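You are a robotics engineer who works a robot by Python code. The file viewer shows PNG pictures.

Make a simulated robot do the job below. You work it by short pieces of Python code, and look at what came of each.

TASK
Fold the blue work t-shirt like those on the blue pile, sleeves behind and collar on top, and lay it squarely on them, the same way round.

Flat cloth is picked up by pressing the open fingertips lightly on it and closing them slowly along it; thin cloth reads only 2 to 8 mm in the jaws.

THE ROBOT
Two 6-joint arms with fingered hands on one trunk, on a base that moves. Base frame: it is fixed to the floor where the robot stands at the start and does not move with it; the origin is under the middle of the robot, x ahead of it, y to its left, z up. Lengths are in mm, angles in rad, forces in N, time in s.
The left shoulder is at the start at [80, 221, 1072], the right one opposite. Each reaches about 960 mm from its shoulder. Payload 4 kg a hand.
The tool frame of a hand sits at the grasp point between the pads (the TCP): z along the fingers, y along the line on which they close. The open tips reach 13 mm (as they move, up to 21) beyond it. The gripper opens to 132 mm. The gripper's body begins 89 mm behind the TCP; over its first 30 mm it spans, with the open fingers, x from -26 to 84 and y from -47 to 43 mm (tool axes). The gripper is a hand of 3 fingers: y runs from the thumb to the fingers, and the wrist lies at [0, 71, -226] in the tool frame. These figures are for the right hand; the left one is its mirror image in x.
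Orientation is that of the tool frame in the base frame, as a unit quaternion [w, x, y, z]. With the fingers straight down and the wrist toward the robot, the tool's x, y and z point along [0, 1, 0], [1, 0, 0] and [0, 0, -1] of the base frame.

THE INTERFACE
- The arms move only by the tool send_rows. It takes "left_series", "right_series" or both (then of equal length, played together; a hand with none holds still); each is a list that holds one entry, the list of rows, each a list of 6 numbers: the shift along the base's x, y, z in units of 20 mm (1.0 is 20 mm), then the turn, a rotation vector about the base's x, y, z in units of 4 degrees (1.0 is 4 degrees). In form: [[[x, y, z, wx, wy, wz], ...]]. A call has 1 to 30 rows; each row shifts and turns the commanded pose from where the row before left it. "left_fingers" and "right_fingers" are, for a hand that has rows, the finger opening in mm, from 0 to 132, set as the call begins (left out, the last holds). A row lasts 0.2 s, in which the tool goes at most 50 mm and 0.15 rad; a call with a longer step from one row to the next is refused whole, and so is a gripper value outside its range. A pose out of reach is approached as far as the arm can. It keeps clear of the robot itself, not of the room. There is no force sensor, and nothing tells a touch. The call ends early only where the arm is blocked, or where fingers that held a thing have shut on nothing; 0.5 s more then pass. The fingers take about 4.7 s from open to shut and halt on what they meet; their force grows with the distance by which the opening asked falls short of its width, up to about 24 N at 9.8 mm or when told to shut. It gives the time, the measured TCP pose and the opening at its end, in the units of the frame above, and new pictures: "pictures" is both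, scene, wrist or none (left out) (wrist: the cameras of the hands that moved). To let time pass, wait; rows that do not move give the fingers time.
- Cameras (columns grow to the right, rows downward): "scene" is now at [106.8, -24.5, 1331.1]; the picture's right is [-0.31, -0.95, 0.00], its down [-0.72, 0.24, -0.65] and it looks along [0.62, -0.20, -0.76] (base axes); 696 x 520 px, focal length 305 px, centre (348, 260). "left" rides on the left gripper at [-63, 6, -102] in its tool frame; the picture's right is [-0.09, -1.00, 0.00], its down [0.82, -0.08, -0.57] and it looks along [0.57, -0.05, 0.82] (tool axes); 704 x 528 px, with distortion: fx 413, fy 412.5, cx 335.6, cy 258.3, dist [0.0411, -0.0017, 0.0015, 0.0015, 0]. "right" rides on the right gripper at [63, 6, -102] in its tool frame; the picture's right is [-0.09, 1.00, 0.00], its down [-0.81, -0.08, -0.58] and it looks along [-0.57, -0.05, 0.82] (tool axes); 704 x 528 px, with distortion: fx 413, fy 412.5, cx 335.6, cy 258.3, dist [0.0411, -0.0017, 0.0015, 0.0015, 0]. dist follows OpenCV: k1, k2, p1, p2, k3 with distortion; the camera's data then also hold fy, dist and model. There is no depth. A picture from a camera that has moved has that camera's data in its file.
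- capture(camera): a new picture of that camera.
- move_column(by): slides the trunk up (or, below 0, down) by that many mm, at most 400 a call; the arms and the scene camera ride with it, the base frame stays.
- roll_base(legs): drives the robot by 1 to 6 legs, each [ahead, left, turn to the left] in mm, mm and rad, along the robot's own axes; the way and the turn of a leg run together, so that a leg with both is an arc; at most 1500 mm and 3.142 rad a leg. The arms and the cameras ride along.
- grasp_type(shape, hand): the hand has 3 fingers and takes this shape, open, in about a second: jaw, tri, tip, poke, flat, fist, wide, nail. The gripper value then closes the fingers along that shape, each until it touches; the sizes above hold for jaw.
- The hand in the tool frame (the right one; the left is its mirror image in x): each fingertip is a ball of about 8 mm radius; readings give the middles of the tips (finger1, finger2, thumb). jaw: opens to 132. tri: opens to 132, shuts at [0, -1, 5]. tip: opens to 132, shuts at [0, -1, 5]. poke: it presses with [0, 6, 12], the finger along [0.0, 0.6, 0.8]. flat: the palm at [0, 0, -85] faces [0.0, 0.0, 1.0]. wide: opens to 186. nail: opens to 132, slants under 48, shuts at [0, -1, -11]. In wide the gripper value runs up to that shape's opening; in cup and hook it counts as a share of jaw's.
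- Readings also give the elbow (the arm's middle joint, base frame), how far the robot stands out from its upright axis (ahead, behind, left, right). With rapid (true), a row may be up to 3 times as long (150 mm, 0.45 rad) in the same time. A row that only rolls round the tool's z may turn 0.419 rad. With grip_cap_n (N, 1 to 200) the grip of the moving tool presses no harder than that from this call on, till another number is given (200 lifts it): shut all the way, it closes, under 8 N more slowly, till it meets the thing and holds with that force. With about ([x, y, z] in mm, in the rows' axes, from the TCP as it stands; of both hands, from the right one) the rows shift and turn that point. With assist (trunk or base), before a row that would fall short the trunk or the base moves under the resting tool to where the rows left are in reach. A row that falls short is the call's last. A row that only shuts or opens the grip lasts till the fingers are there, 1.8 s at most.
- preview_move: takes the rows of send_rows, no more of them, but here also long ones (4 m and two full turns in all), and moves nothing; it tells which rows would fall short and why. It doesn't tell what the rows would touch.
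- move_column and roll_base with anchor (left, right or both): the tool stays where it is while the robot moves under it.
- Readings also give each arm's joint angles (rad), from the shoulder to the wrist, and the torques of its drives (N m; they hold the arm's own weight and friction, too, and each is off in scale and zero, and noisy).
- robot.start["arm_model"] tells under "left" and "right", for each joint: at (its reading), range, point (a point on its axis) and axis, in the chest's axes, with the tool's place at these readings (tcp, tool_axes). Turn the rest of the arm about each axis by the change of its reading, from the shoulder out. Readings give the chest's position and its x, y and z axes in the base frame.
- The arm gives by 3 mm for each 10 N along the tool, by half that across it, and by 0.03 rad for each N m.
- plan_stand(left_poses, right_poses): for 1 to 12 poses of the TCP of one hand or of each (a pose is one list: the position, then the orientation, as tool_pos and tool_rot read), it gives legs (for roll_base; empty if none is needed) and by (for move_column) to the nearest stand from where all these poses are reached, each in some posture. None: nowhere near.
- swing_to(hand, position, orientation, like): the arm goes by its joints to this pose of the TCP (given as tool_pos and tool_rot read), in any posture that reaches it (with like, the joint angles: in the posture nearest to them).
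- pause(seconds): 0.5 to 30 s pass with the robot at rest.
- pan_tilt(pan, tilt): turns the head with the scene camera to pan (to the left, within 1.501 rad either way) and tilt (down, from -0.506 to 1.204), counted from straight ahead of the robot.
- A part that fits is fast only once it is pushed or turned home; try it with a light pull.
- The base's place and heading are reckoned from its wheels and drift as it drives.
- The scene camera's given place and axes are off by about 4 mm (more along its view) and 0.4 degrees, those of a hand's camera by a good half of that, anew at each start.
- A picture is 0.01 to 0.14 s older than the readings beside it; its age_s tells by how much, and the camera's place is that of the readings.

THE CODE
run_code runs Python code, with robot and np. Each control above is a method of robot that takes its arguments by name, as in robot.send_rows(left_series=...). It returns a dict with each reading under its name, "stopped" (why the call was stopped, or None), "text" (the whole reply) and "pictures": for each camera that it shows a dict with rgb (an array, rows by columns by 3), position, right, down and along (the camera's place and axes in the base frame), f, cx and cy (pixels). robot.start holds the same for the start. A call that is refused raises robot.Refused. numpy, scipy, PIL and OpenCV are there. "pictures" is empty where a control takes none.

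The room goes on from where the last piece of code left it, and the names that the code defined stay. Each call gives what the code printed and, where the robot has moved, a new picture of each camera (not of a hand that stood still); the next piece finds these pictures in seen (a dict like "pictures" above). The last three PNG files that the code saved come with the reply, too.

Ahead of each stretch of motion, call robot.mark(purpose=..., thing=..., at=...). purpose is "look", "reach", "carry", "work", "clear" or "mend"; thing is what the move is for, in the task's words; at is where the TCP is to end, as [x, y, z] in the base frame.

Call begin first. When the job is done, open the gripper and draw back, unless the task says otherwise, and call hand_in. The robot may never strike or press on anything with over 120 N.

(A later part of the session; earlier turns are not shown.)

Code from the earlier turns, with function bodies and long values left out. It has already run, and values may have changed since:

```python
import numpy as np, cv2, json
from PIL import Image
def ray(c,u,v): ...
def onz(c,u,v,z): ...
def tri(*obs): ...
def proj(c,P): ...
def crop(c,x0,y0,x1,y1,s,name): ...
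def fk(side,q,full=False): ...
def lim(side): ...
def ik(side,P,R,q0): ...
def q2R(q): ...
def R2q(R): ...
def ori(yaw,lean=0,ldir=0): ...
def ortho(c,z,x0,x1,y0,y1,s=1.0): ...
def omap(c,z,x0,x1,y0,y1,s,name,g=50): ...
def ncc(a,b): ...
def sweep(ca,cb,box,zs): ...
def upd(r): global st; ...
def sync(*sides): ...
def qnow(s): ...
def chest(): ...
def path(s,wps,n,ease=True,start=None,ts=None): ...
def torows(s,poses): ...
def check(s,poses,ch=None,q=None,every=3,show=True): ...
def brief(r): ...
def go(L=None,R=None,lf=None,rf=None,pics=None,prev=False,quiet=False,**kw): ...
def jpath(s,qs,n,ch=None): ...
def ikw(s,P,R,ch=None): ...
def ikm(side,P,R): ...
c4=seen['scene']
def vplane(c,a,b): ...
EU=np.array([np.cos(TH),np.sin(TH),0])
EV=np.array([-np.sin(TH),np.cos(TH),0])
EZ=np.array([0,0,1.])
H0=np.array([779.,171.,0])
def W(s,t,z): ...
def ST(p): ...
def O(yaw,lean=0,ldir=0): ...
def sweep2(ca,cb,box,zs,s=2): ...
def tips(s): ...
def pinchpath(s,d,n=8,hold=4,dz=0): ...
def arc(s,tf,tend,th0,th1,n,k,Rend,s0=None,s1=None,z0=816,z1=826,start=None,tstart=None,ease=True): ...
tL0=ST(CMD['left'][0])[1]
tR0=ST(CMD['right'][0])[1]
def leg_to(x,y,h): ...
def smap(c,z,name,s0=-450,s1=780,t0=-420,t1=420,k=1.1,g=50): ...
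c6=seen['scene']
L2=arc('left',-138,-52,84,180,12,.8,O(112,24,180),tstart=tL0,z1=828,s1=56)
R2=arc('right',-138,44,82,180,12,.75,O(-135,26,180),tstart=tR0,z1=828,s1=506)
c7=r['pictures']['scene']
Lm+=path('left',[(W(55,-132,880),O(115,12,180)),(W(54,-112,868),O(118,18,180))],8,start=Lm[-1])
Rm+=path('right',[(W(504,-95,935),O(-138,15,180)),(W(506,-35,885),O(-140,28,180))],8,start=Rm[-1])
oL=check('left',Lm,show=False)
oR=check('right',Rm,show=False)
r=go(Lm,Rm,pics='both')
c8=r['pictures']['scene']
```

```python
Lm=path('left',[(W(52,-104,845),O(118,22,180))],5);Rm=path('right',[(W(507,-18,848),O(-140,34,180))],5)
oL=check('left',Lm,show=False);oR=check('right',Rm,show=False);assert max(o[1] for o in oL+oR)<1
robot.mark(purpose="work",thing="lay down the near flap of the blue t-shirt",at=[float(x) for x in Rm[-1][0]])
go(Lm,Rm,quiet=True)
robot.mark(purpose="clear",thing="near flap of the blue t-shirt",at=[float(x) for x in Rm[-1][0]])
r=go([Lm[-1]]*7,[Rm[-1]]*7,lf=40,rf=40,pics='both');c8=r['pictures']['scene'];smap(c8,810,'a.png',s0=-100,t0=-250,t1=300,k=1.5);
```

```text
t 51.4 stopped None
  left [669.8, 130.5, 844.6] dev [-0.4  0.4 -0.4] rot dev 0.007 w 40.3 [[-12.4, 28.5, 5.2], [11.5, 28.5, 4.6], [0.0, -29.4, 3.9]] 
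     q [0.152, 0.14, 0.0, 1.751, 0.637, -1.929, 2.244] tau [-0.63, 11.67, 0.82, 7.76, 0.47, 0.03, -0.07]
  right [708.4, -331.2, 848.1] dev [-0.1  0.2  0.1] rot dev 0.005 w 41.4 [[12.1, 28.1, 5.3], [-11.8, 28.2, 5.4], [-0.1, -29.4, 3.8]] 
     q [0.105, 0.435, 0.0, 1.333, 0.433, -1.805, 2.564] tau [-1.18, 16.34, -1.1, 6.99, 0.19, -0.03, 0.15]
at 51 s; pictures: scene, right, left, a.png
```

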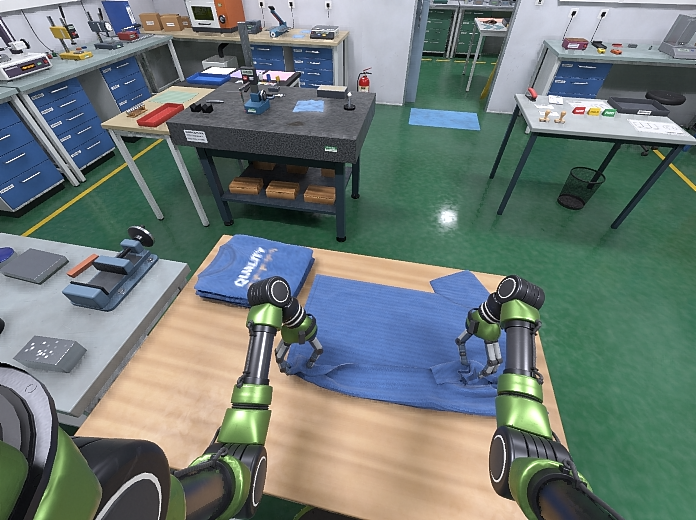

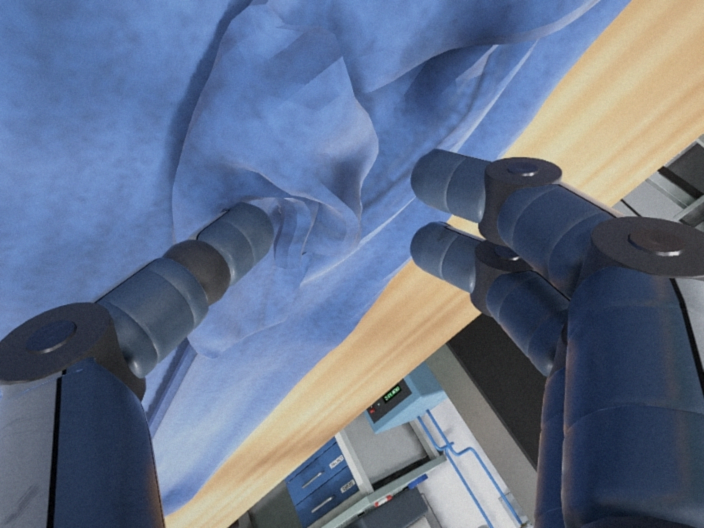

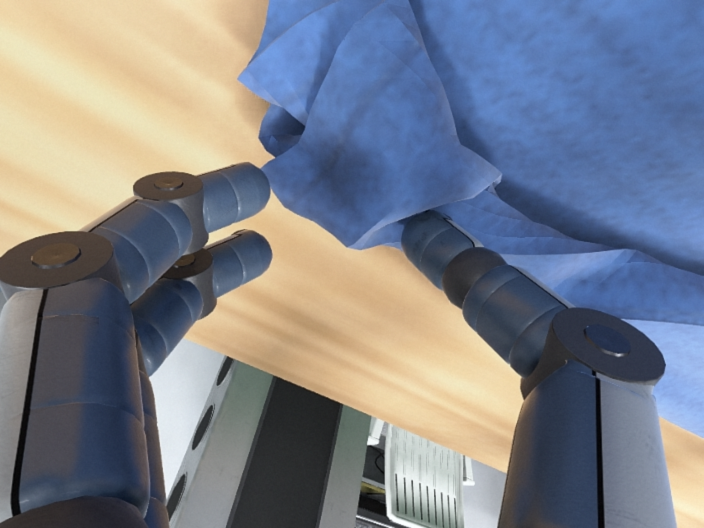

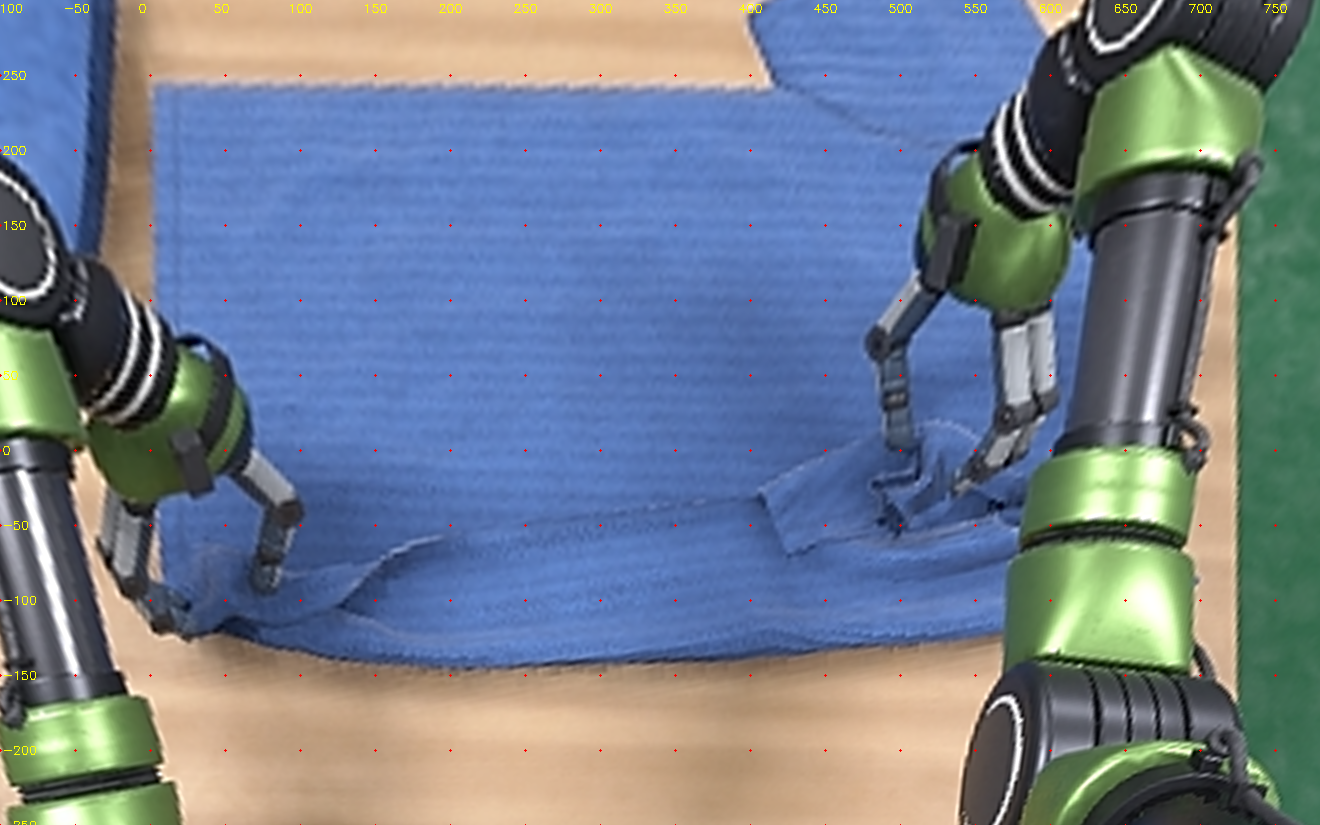

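```python
Lm=path('left',[(W(52,-98,875),O(116,15,180)),(W(50,-70,915),O(112,0,180))],7);Rm=path('right',[(W(507,-8,878),O(-138,25,180)),(W(510,20,925),O(-130,5,180))],7)
oL=check('left',Lm,show=False);oR=check('right',Rm,show=False);assert max(o[1] for o in oL+oR)<1
robot.mark(purpose="clear",thing="near flap of the blue t-shirt",at=[float(x) for x in Rm[-1][0]])
r=go(Lm,Rm,pics='both');c8=r['pictures']['scene'];l8=r['pictures']['left'];r8=r['pictures']['right']
smap(c8,810,'a.png',s0=-100,t0=-250,t1=300,k=1.5);smap(l8,812,'b.png',s0=-60,s1=260,t0=-220,t1=20,k=3.5,g=20);smap(r8,812,'c.png',s0=370,s1=730,t0=-180,t1=100,k=3.2,g=20);
```

```text
t 53.4 stopped None
  left [704.4, 128.7, 915.1] dev [0.2 0.2 0.1] rot dev 0.008 w 40.3 [[-12.4, 28.5, 5.2], [11.5, 28.5, 4.6], [0.0, -29.4, 3.9]] 
     q [0.182, 0.093, 0.0, 2.04, 0.717, -1.878, 2.082] tau [-0.85, 11.11, 0.88, 7.33, 0.46, 0.32, -0.12]
  right [746.3, -337.8, 925.1] dev [0.3 0.5 0.1] rot dev 0.003 w 41.4 [[12.1, 28.1, 5.3], [-11.8, 28.2, 5.4], [-0.1, -29.4, 3.8]] 
     q [0.143, 0.321, 0.0, 1.77, 0.572, -1.73, 2.351] tau [-0.76, 14.8, -1.25, 6.51, 0.33, 0.35, 0.21]
at 53 s; pictures: scene, right, left, a.png, b.png, c.png
```

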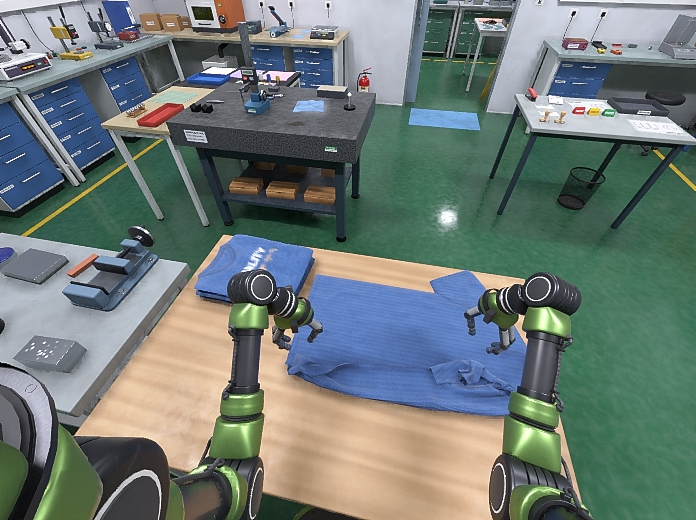

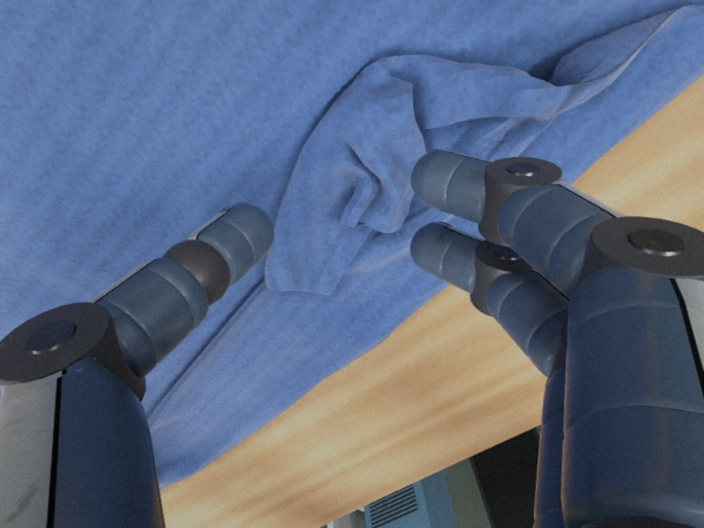

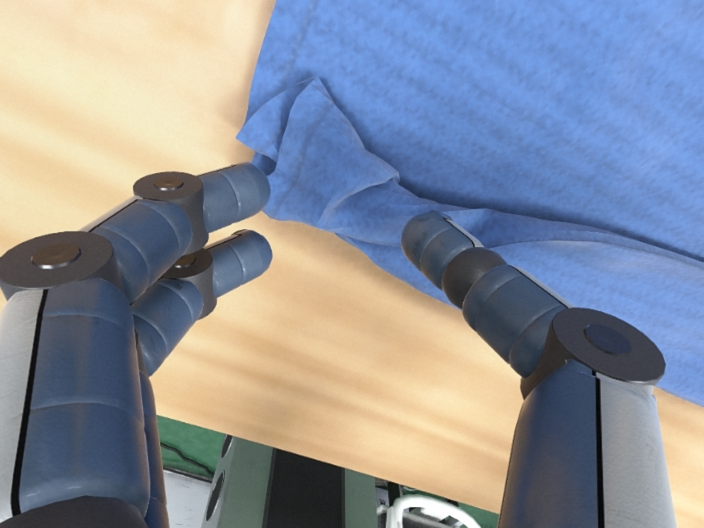

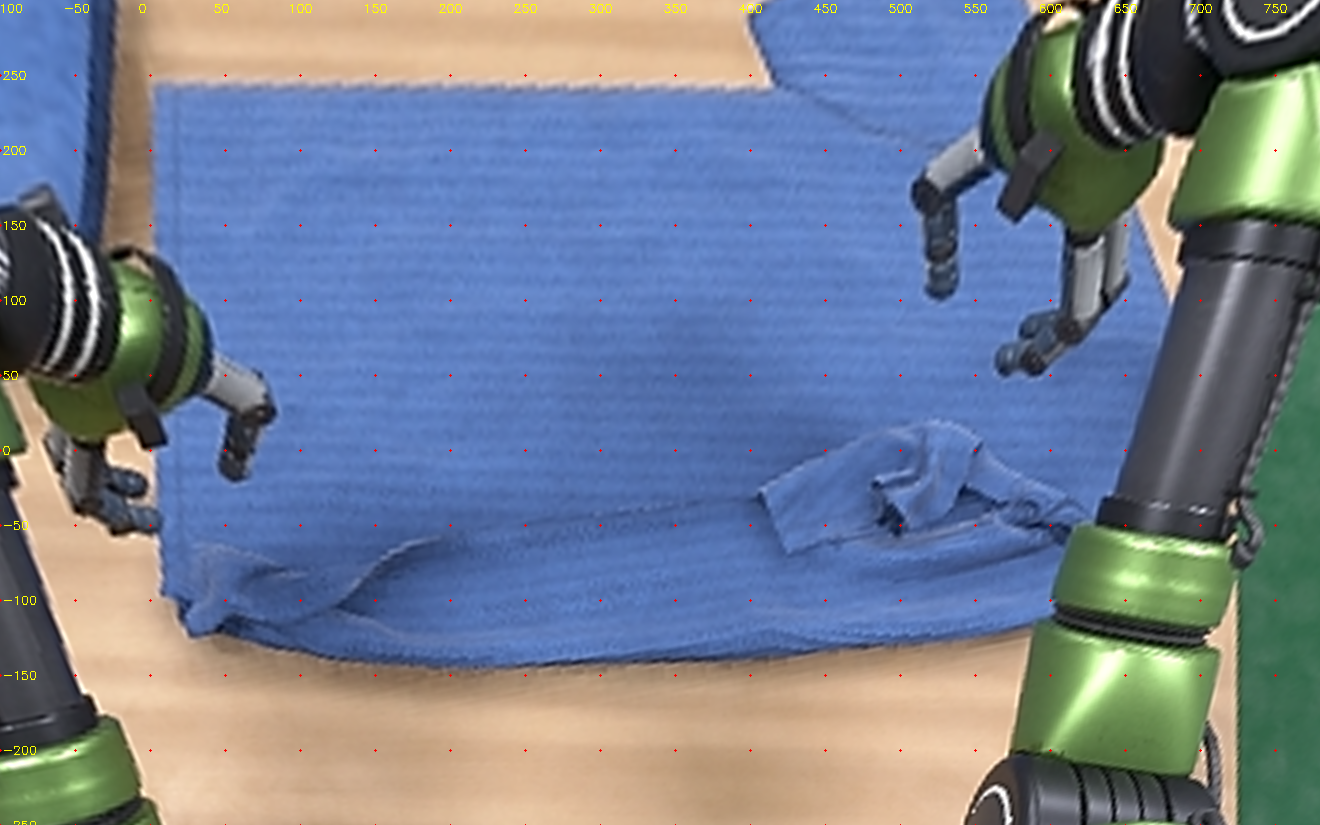

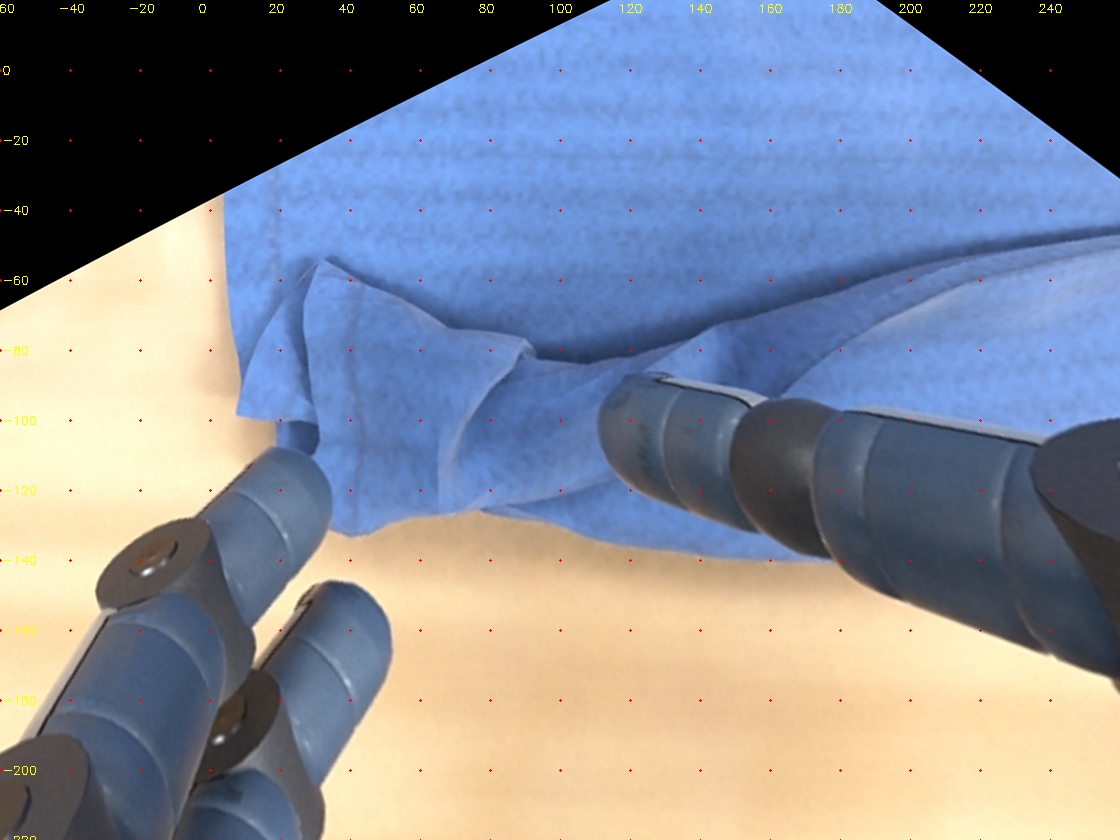

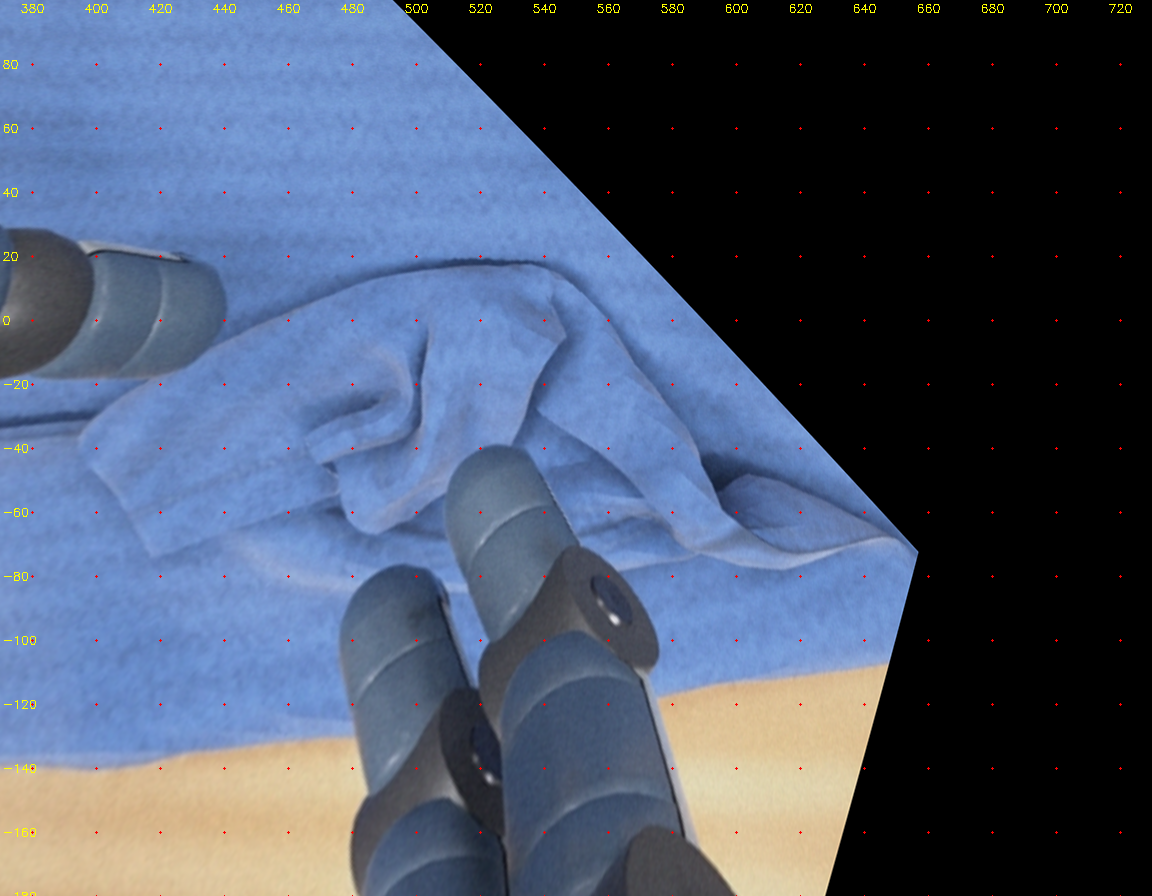

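```python
Lm=path('left',[(W(42,-105,885),O(155))],9);Rm=path('right',[(W(625,-60,890),O(-160))],9)
oL=check('left',Lm,every=8);oR=check('right',Rm,every=8);assert max(o[1] for o in oL+oR)<1
robot.mark(purpose="mend",thing="ends of the near fold of the blue t-shirt",at=[float(x) for x in Rm[-1][0]])
r=go(Lm,Rm,pics='both');c9=r['pictures']['scene'];l9=r['pictures']['left'];r9=r['pictures']['right']
smap(l9,812,'b.png',s0=-60,s1=260,t0=-220,t1=20,k=3.5,g=20);smap(r9,812,'c.png',s0=400,s1=760,t0=-180,t1=100,k=3.2,g=20);
```

```text
l 0 [702. 129. 913.] [ 0.18  0.08  2.05  0.7  -1.84  2.11] err 0.0 elb [369. 171. 991.] wr [ 679.  196. 1139.]
l 8 [670. 140. 885.] [ 0.14 -0.14  2.19  0.36 -1.45  2.63] err 0.0 elb [289. 165. 986.] wr [ 610.  176. 1111.]
r 0 [ 740. -345.  923.] [ 0.16  0.3   1.79  0.57 -1.72  2.36] err 0.0 elb [ 401. -313. 1016.] wr [ 706. -395. 1151.]
r 8 [ 655. -444.  890.] [ 0.42  0.05  2.    0.46 -1.52  2.48] err 0.0 elb [ 308. -303.  990.] wr [ 586. -462. 1116.]
t 55.6 stopped None
  left [670.4, 140.2, 885.3] dev [0.2 0.1 0.3] rot dev 0.003 w 40.3 [[-12.4, 28.5, 5.2], [11.5, 28.5, 4.6], [0.0, -29.4, 3.9]] 
     q [0.141, -0.136, 0.0, 2.192, 0.363, -1.452, 2.635] tau [-1.03, 6.59, 0.84, 8.25, 0.25, 0.59, -0.09]
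  right [654.1, -444.7, 889.8] dev [-0.4 -0.3 -0.2] rot dev 0.003 w 41.4 [[12.1, 28.1, 5.3], [-11.8, 28.2, 5.4], [-0.1, -29.4, 3.8]] 
     q [0.419, 0.052, 0.0, 2.005, 0.464, -1.52, 2.482] tau [-0.82, 9.9, -0.55, 6.86, 0.09, 0.38, 0.12]
at 56 s; pictures: scene, right, left, b.png, c.png
```

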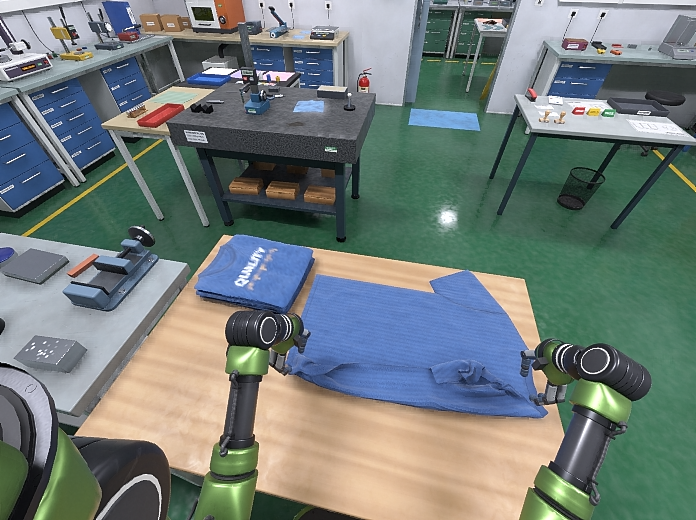

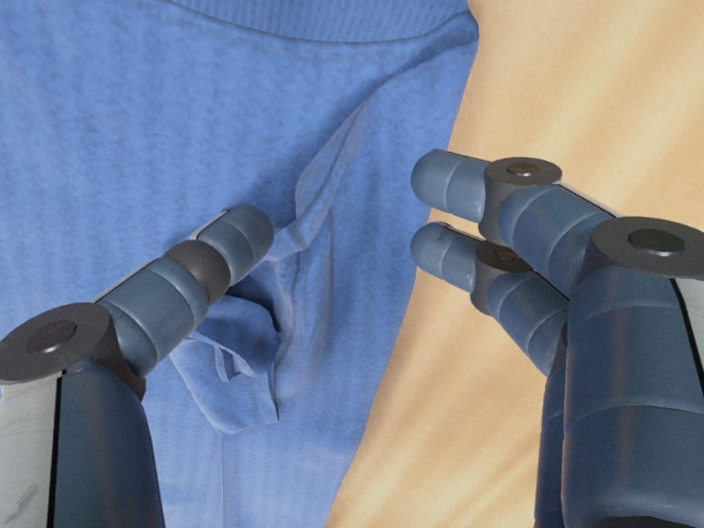

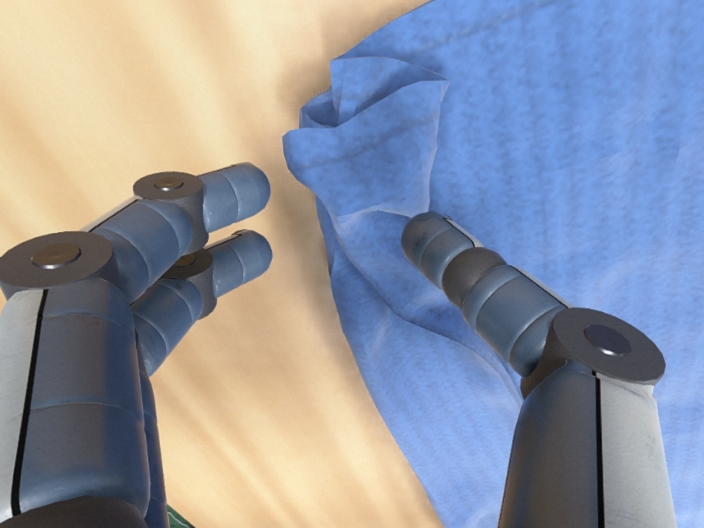

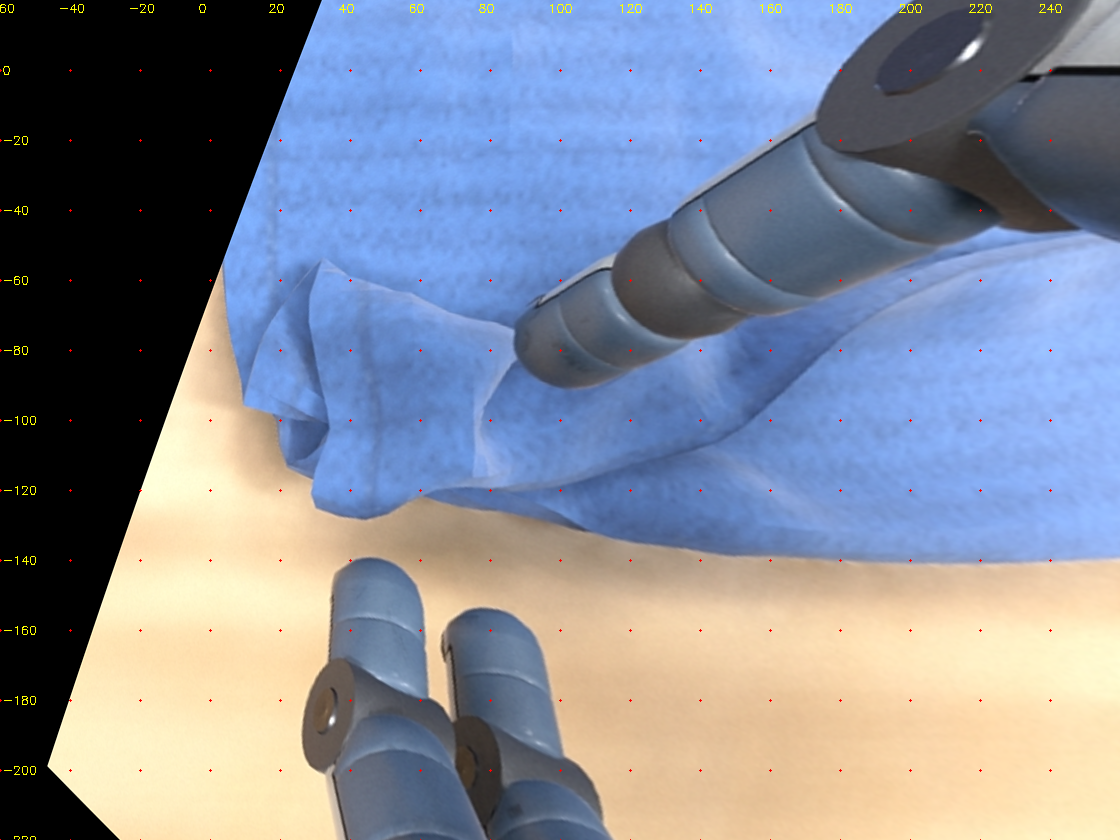

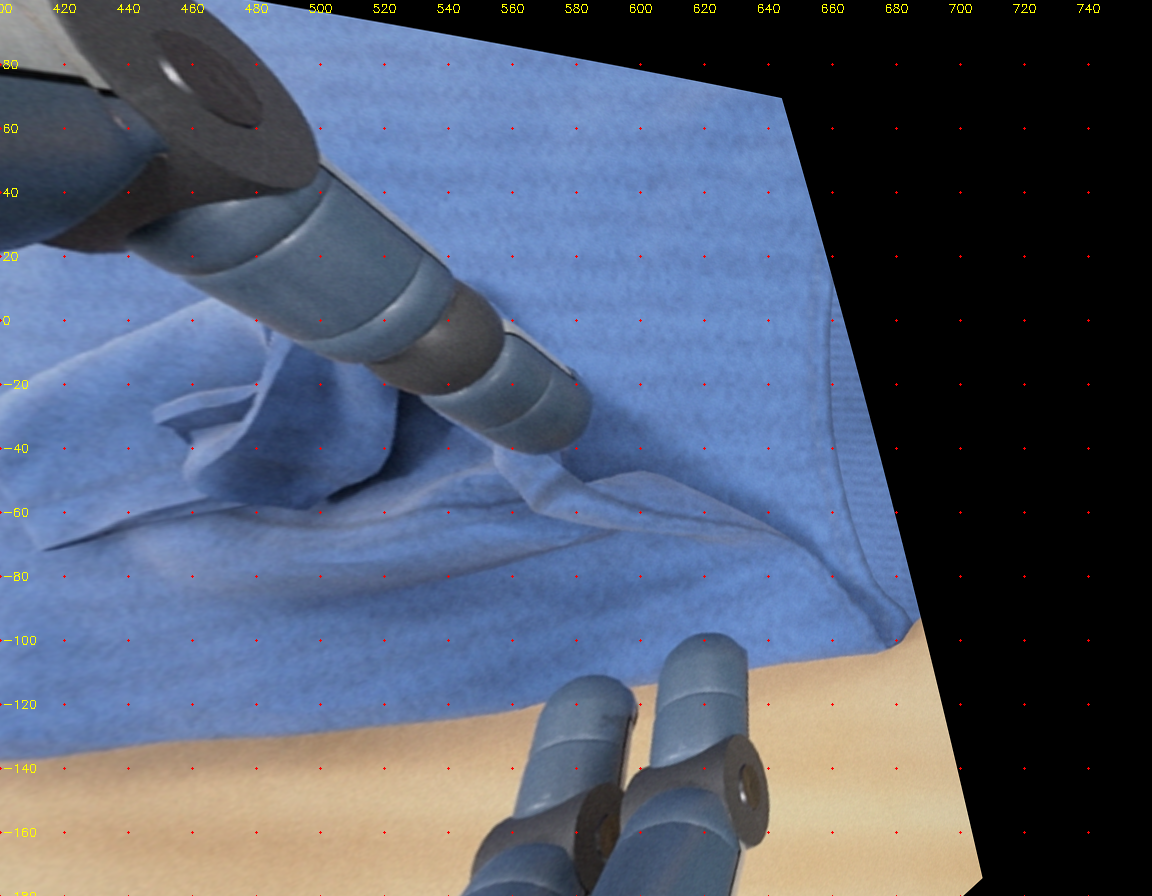

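```python
def trim(*obs,z=812):
    o=[]
    for c,s,t in obs:
        u,v=proj(c,W(s,t,z))[0];o.append((c,u,v))
    p,e=tri(*o);return ST(p),e
print('front tip',trim((l8,32,-54),(l9,32.5,-54.5)))
print('fold end',trim((l8,8,-98),(l9,10,-95.5)))
print('pleat',trim((l8,66,-124),(l9,76,-117)))
print('pleat2',trim((l8,90,-77),(l9,88,-74)))
print('hemline end',trim((l8,42,-133),(l9,46,-128)))
print('cuff low',trim((r8,417,-74),(r9,413,-72)))
print('shoulder',trim((r8,603,-48),(r9,601,-47)))
print('tip',trim((r8,466,-38),(r9,448,-29)))
print('ridge',trim((r8,650,-68),(r9,646,-68)))
print('ridge2',trim((r8,587,-72),(r9,567,-59)))
crop(l9,230,30,520,330,3,'a.png');crop(r9,150,20,500,440,2,'b.png')
```

```text
front tip (array([ 32.3, -54.3, 811.7]), [0.3, 0.3])
fold end (array([  8.6, -94.9, 819.7]), [0.1, 0.1])
pleat (array([  61.5, -111.3,  837.1]), [1.2, 1.2])
pleat2 (array([ 87.6, -75. , 815.2]), [1.6, 1.6])
hemline end (array([  40.5, -124.1,  827.1]), [0.0, 0.0])
cuff low (array([419.6, -71.2, 816.2]), [0.2, 0.2])
shoulder (array([602.3, -46.8, 814.4]), [0.2, 0.2])
tip (array([472.6, -29.8, 829.4]), [1.1, 1.1])
ridge (array([647.7, -66.5, 815.8]), [1.2, 1.2])
ridge2 (array([583.1, -56.6, 835.2]), [0.7, 0.7])
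at 56 s; pictures: a.png, b.png
```

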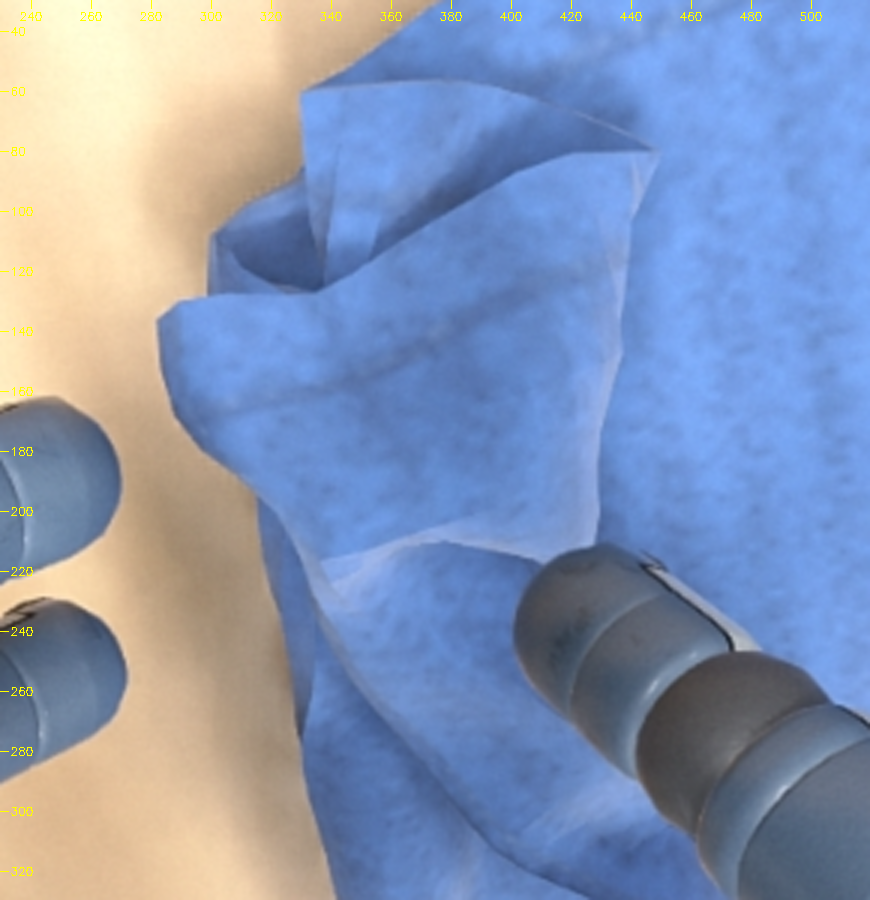

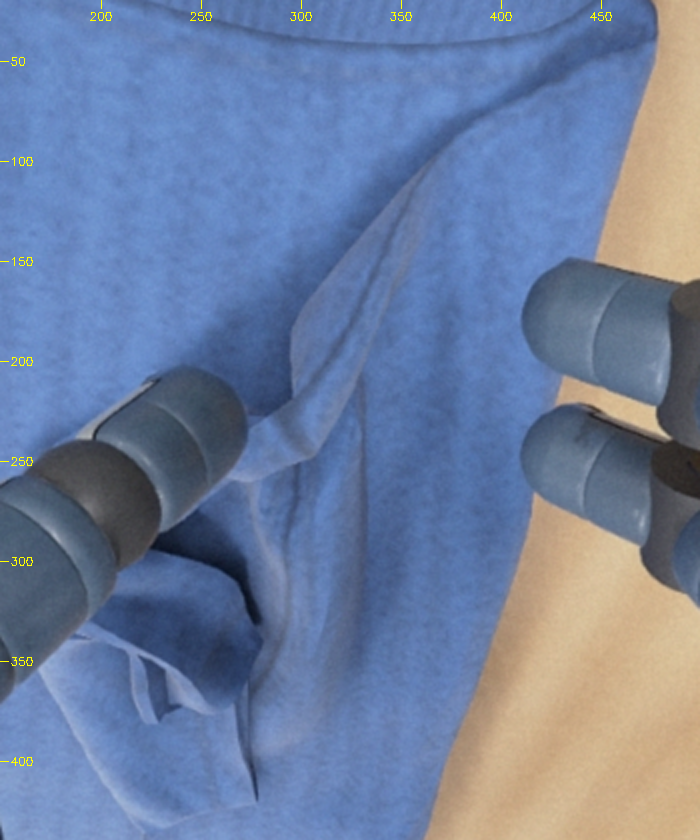

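```python
Lm=path('left',[(W(46,-108,829),O(158))],6);Rm=path('right',[(W(622,-59,823),O(-160))],6)
go(Lm,Rm,quiet=True)
r=go([Lm[-1]]*10,[Rm[-1]]*10,lf=0,rf=0,pics='wrist')
```

```text
t 62.1 stopped None
  left [667.2, 136.7, 828.8] dev [ 0.4  0.3 -0.2] rot dev 0.007 w 0.0 [[-11.6, 5.4, 5.3], [12.0, 7.2, 6.2], [0.0, -8.0, 4.0]] 
     q [0.119, -0.194, 0.0, 2.075, 0.333, -1.269, 2.635] tau [-0.56, 5.53, 0.85, 8.08, 0.27, 0.35, -0.13]
  right [655.2, -441.9, 823.3] dev [-0.6 -0.4  0.3] rot dev 0.002 w 0.0 [[12.5, 5.7, 5.9], [-12.0, 7.2, 6.7], [-0.5, -9.6, 4.2]] 
     q [0.41, 0.002, 0.0, 1.862, 0.471, -1.344, 2.4] tau [-1.15, 9.27, -0.71, 8.03, 0.31, 0.41, 0.16]
at 62 s; pictures: scene, right, left
```

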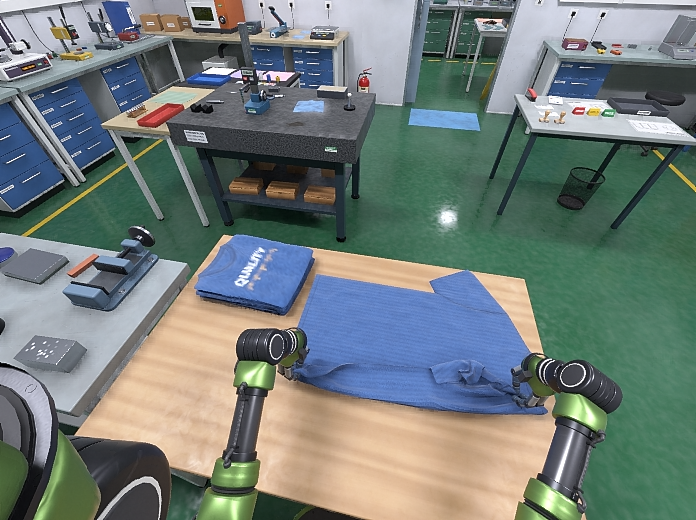

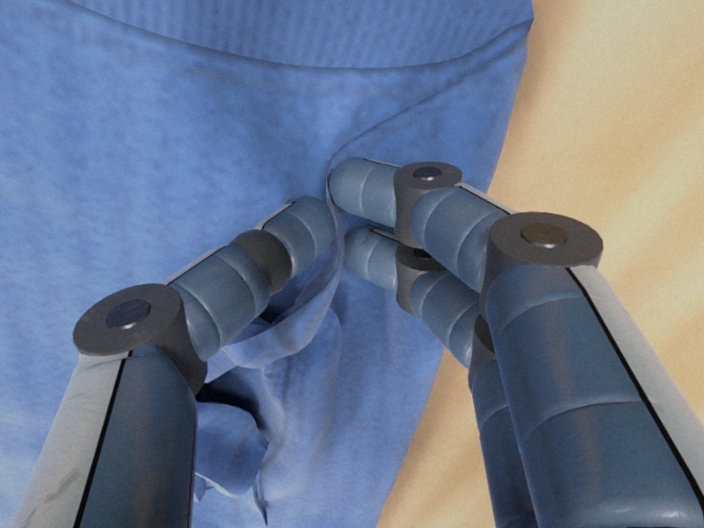

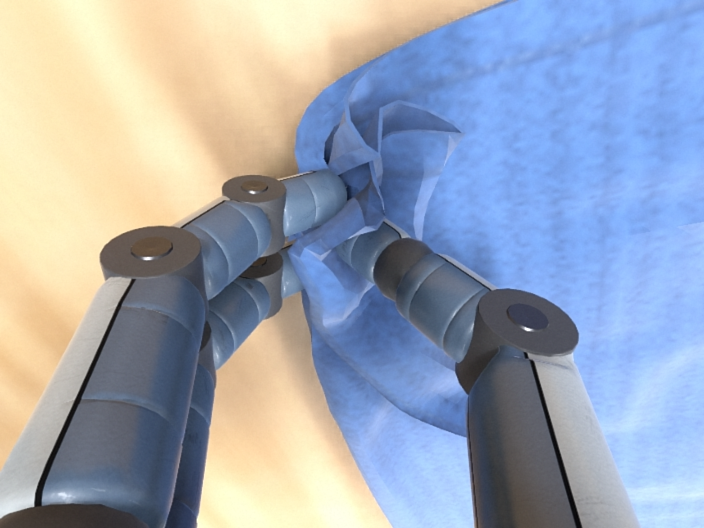

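```python
Lm=path('left',[(W(36,-122,870),O(158,5,0)),(W(24,-165,885),O(158,10,0))],8);Rm=path('right',[(W(630,-90,852),O(-160,5,0)),(W(642,-150,855),O(-160,10,0))],8)
oL=check('left',Lm,every=8);oR=check('right',Rm,every=8);assert max(o[1] for o in oL+oR)<1
r=go(Lm,Rm,pics='both');c9=r['pictures']['scene'];smap(c9,810,'a.png',s0=-100,t0=-250,t1=300,k=1.5);
```

```text
l 0 [666. 138. 837.] [ 0.12 -0.2   2.1   0.34 -1.27  2.64] err 0.0 elb [265. 164. 988.] wr [ 601.  171. 1062.]
l 7 [612. 164. 885.] [ 0.27 -0.42  2.37  0.47 -1.22  2.46] err 0.0 elb [ 185.  145. 1005.] wr [ 512.  201. 1096.]
r 0 [ 651. -442.  830.] [ 0.42 -0.01  1.89  0.48 -1.35  2.39] err 0.0 elb [ 286. -291.  987.] wr [ 578. -459. 1055.]
r 7 [ 563. -452.  855.] [ 0.66 -0.26  2.16  0.68 -1.36  2.16] err 0.0 elb [ 214. -233.  990.] wr [ 457. -465. 1066.]
t 64.4 stopped None
  left [612.6, 164.0, 885.3] dev [ 0.2 -0.2  0.3] rot dev 0.003 w 0.0 [[-11.6, 5.4, 5.3], [12.0, 7.2, 6.2], [0.0, -8.0, 4.0]] 
     q [0.272, -0.424, 0.0, 2.374, 0.473, -1.223, 2.464] tau [-0.04, 2.46, 0.95, 8.3, 0.33, 0.58, -0.2]
  right [563.1, -451.5, 855.5] dev [-0.2  0.5  0.5] rot dev 0.006 w 0.0 [[12.5, 5.7, 5.9], [-12.0, 7.2, 6.7], [-0.5, -9.6, 4.2]] 
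     q [0.661, -0.258, 0.0, 2.164, 0.686, -1.372, 2.161] tau [-1.13, 5.21, -1.33, 7.32, 0.23, 0.47, 0.13]
at 64 s; pictures: scene, right, left, a.png
```

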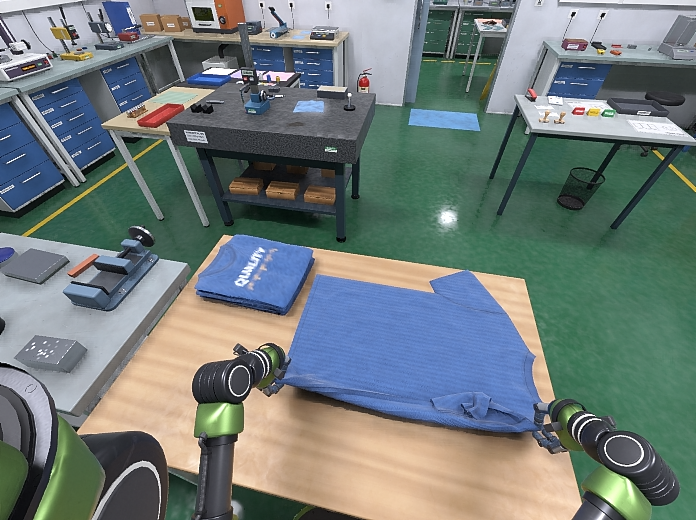

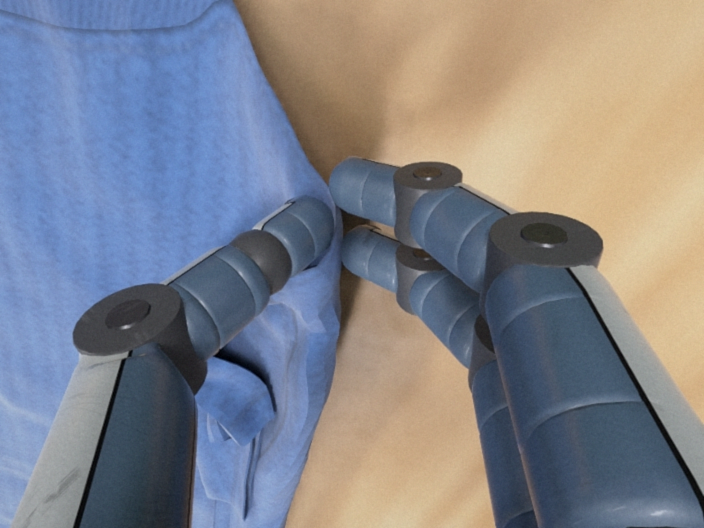

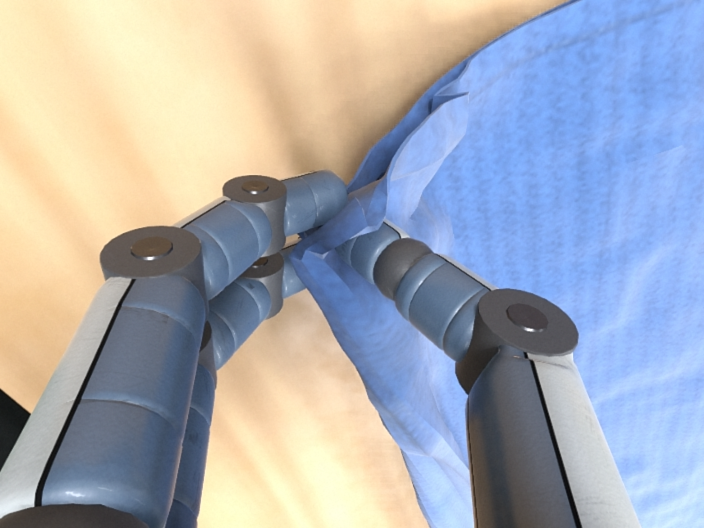

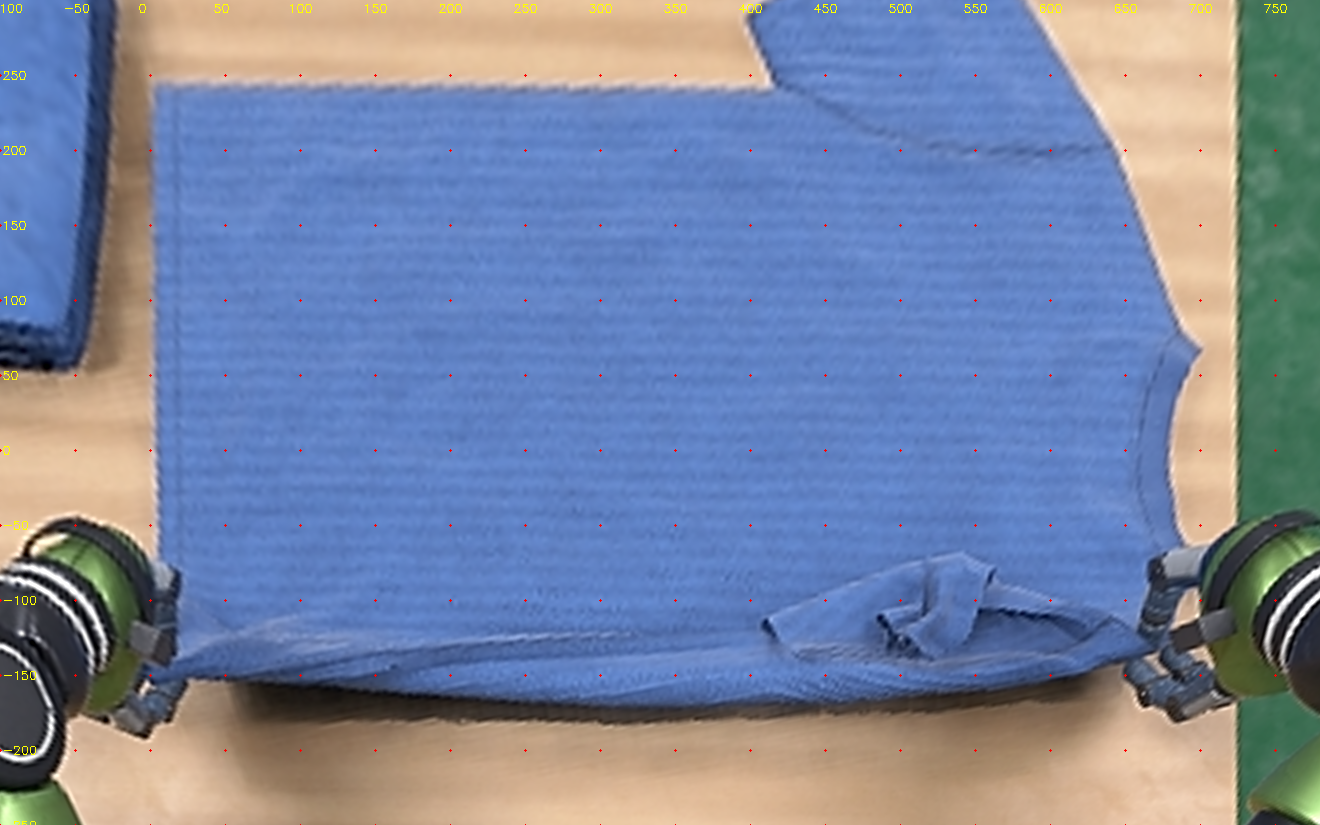

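```python
Lm=path('left',[(W(23,-130,878),O(158,8,180)),(W(22,-95,850),O(158,25,180))],8);Rm=path('right',[(W(642,-133,848),O(-160,5,180)),(W(642,-116,834),O(-160,20,180))],8)
oL=check('left',Lm,every=8);oR=check('right',Rm,every=8);assert max(o[1] for o in oL+oR)<1
r=go(Lm,Rm,pics='both');c9=r['pictures']['scene'];smap(c9,810,'a.png',s0=-100,t0=-250,t1=300,k=1.5);
```

```text
l 0 [618. 164. 885.] [ 0.26 -0.37  2.35  0.44 -1.28  2.51] err 0.0 elb [202. 150. 999.] wr [ 527.  200. 1100.]
l 7 [682. 159. 850.] [ 0.14  0.13  1.81  0.28 -1.74  2.74] err 0.0 elb [388. 169. 996.] wr [ 721.  182. 1082.]
r 0 [ 566. -452.  854.] [ 0.64 -0.23  2.15  0.65 -1.39  2.2 ] err 0.0 elb [ 220. -241.  989.] wr [ 468. -466. 1069.]
r 7 [ 597. -456.  834.] [ 0.43  0.09  1.81  0.33 -1.7   2.48] err 0.0 elb [ 320. -311.  993.] wr [ 609. -481. 1069.]
t 67.0 stopped None
  left [682.9, 158.4, 849.8] dev [ 0.7 -0.6 -0.2] rot dev 0.002 w 0.0 [[-11.6, 5.4, 5.3], [12.0, 7.2, 6.2], [-0.6, -6.0, 3.9]] 
     q [0.141, 0.126, 0.0, 1.815, 0.278, -1.745, 2.744] tau [-0.73, 11.75, 0.88, 7.77, 0.2, 0.1, -0.1]
  right [597.0, -455.6, 834.9] dev [-0.1 -0.1  0.9] rot dev 0.005 w 0.0 [[12.5, 5.7, 5.9], [-12.0, 7.2, 6.7], [-0.5, -9.6, 4.2]] 
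     q [0.429, 0.087, 0.0, 1.826, 0.335, -1.702, 2.48] tau [-0.48, 10.37, -0.84, 7.09, 0.02, 0.08, 0.18]
at 67 s; pictures: scene, right, left, a.png
```

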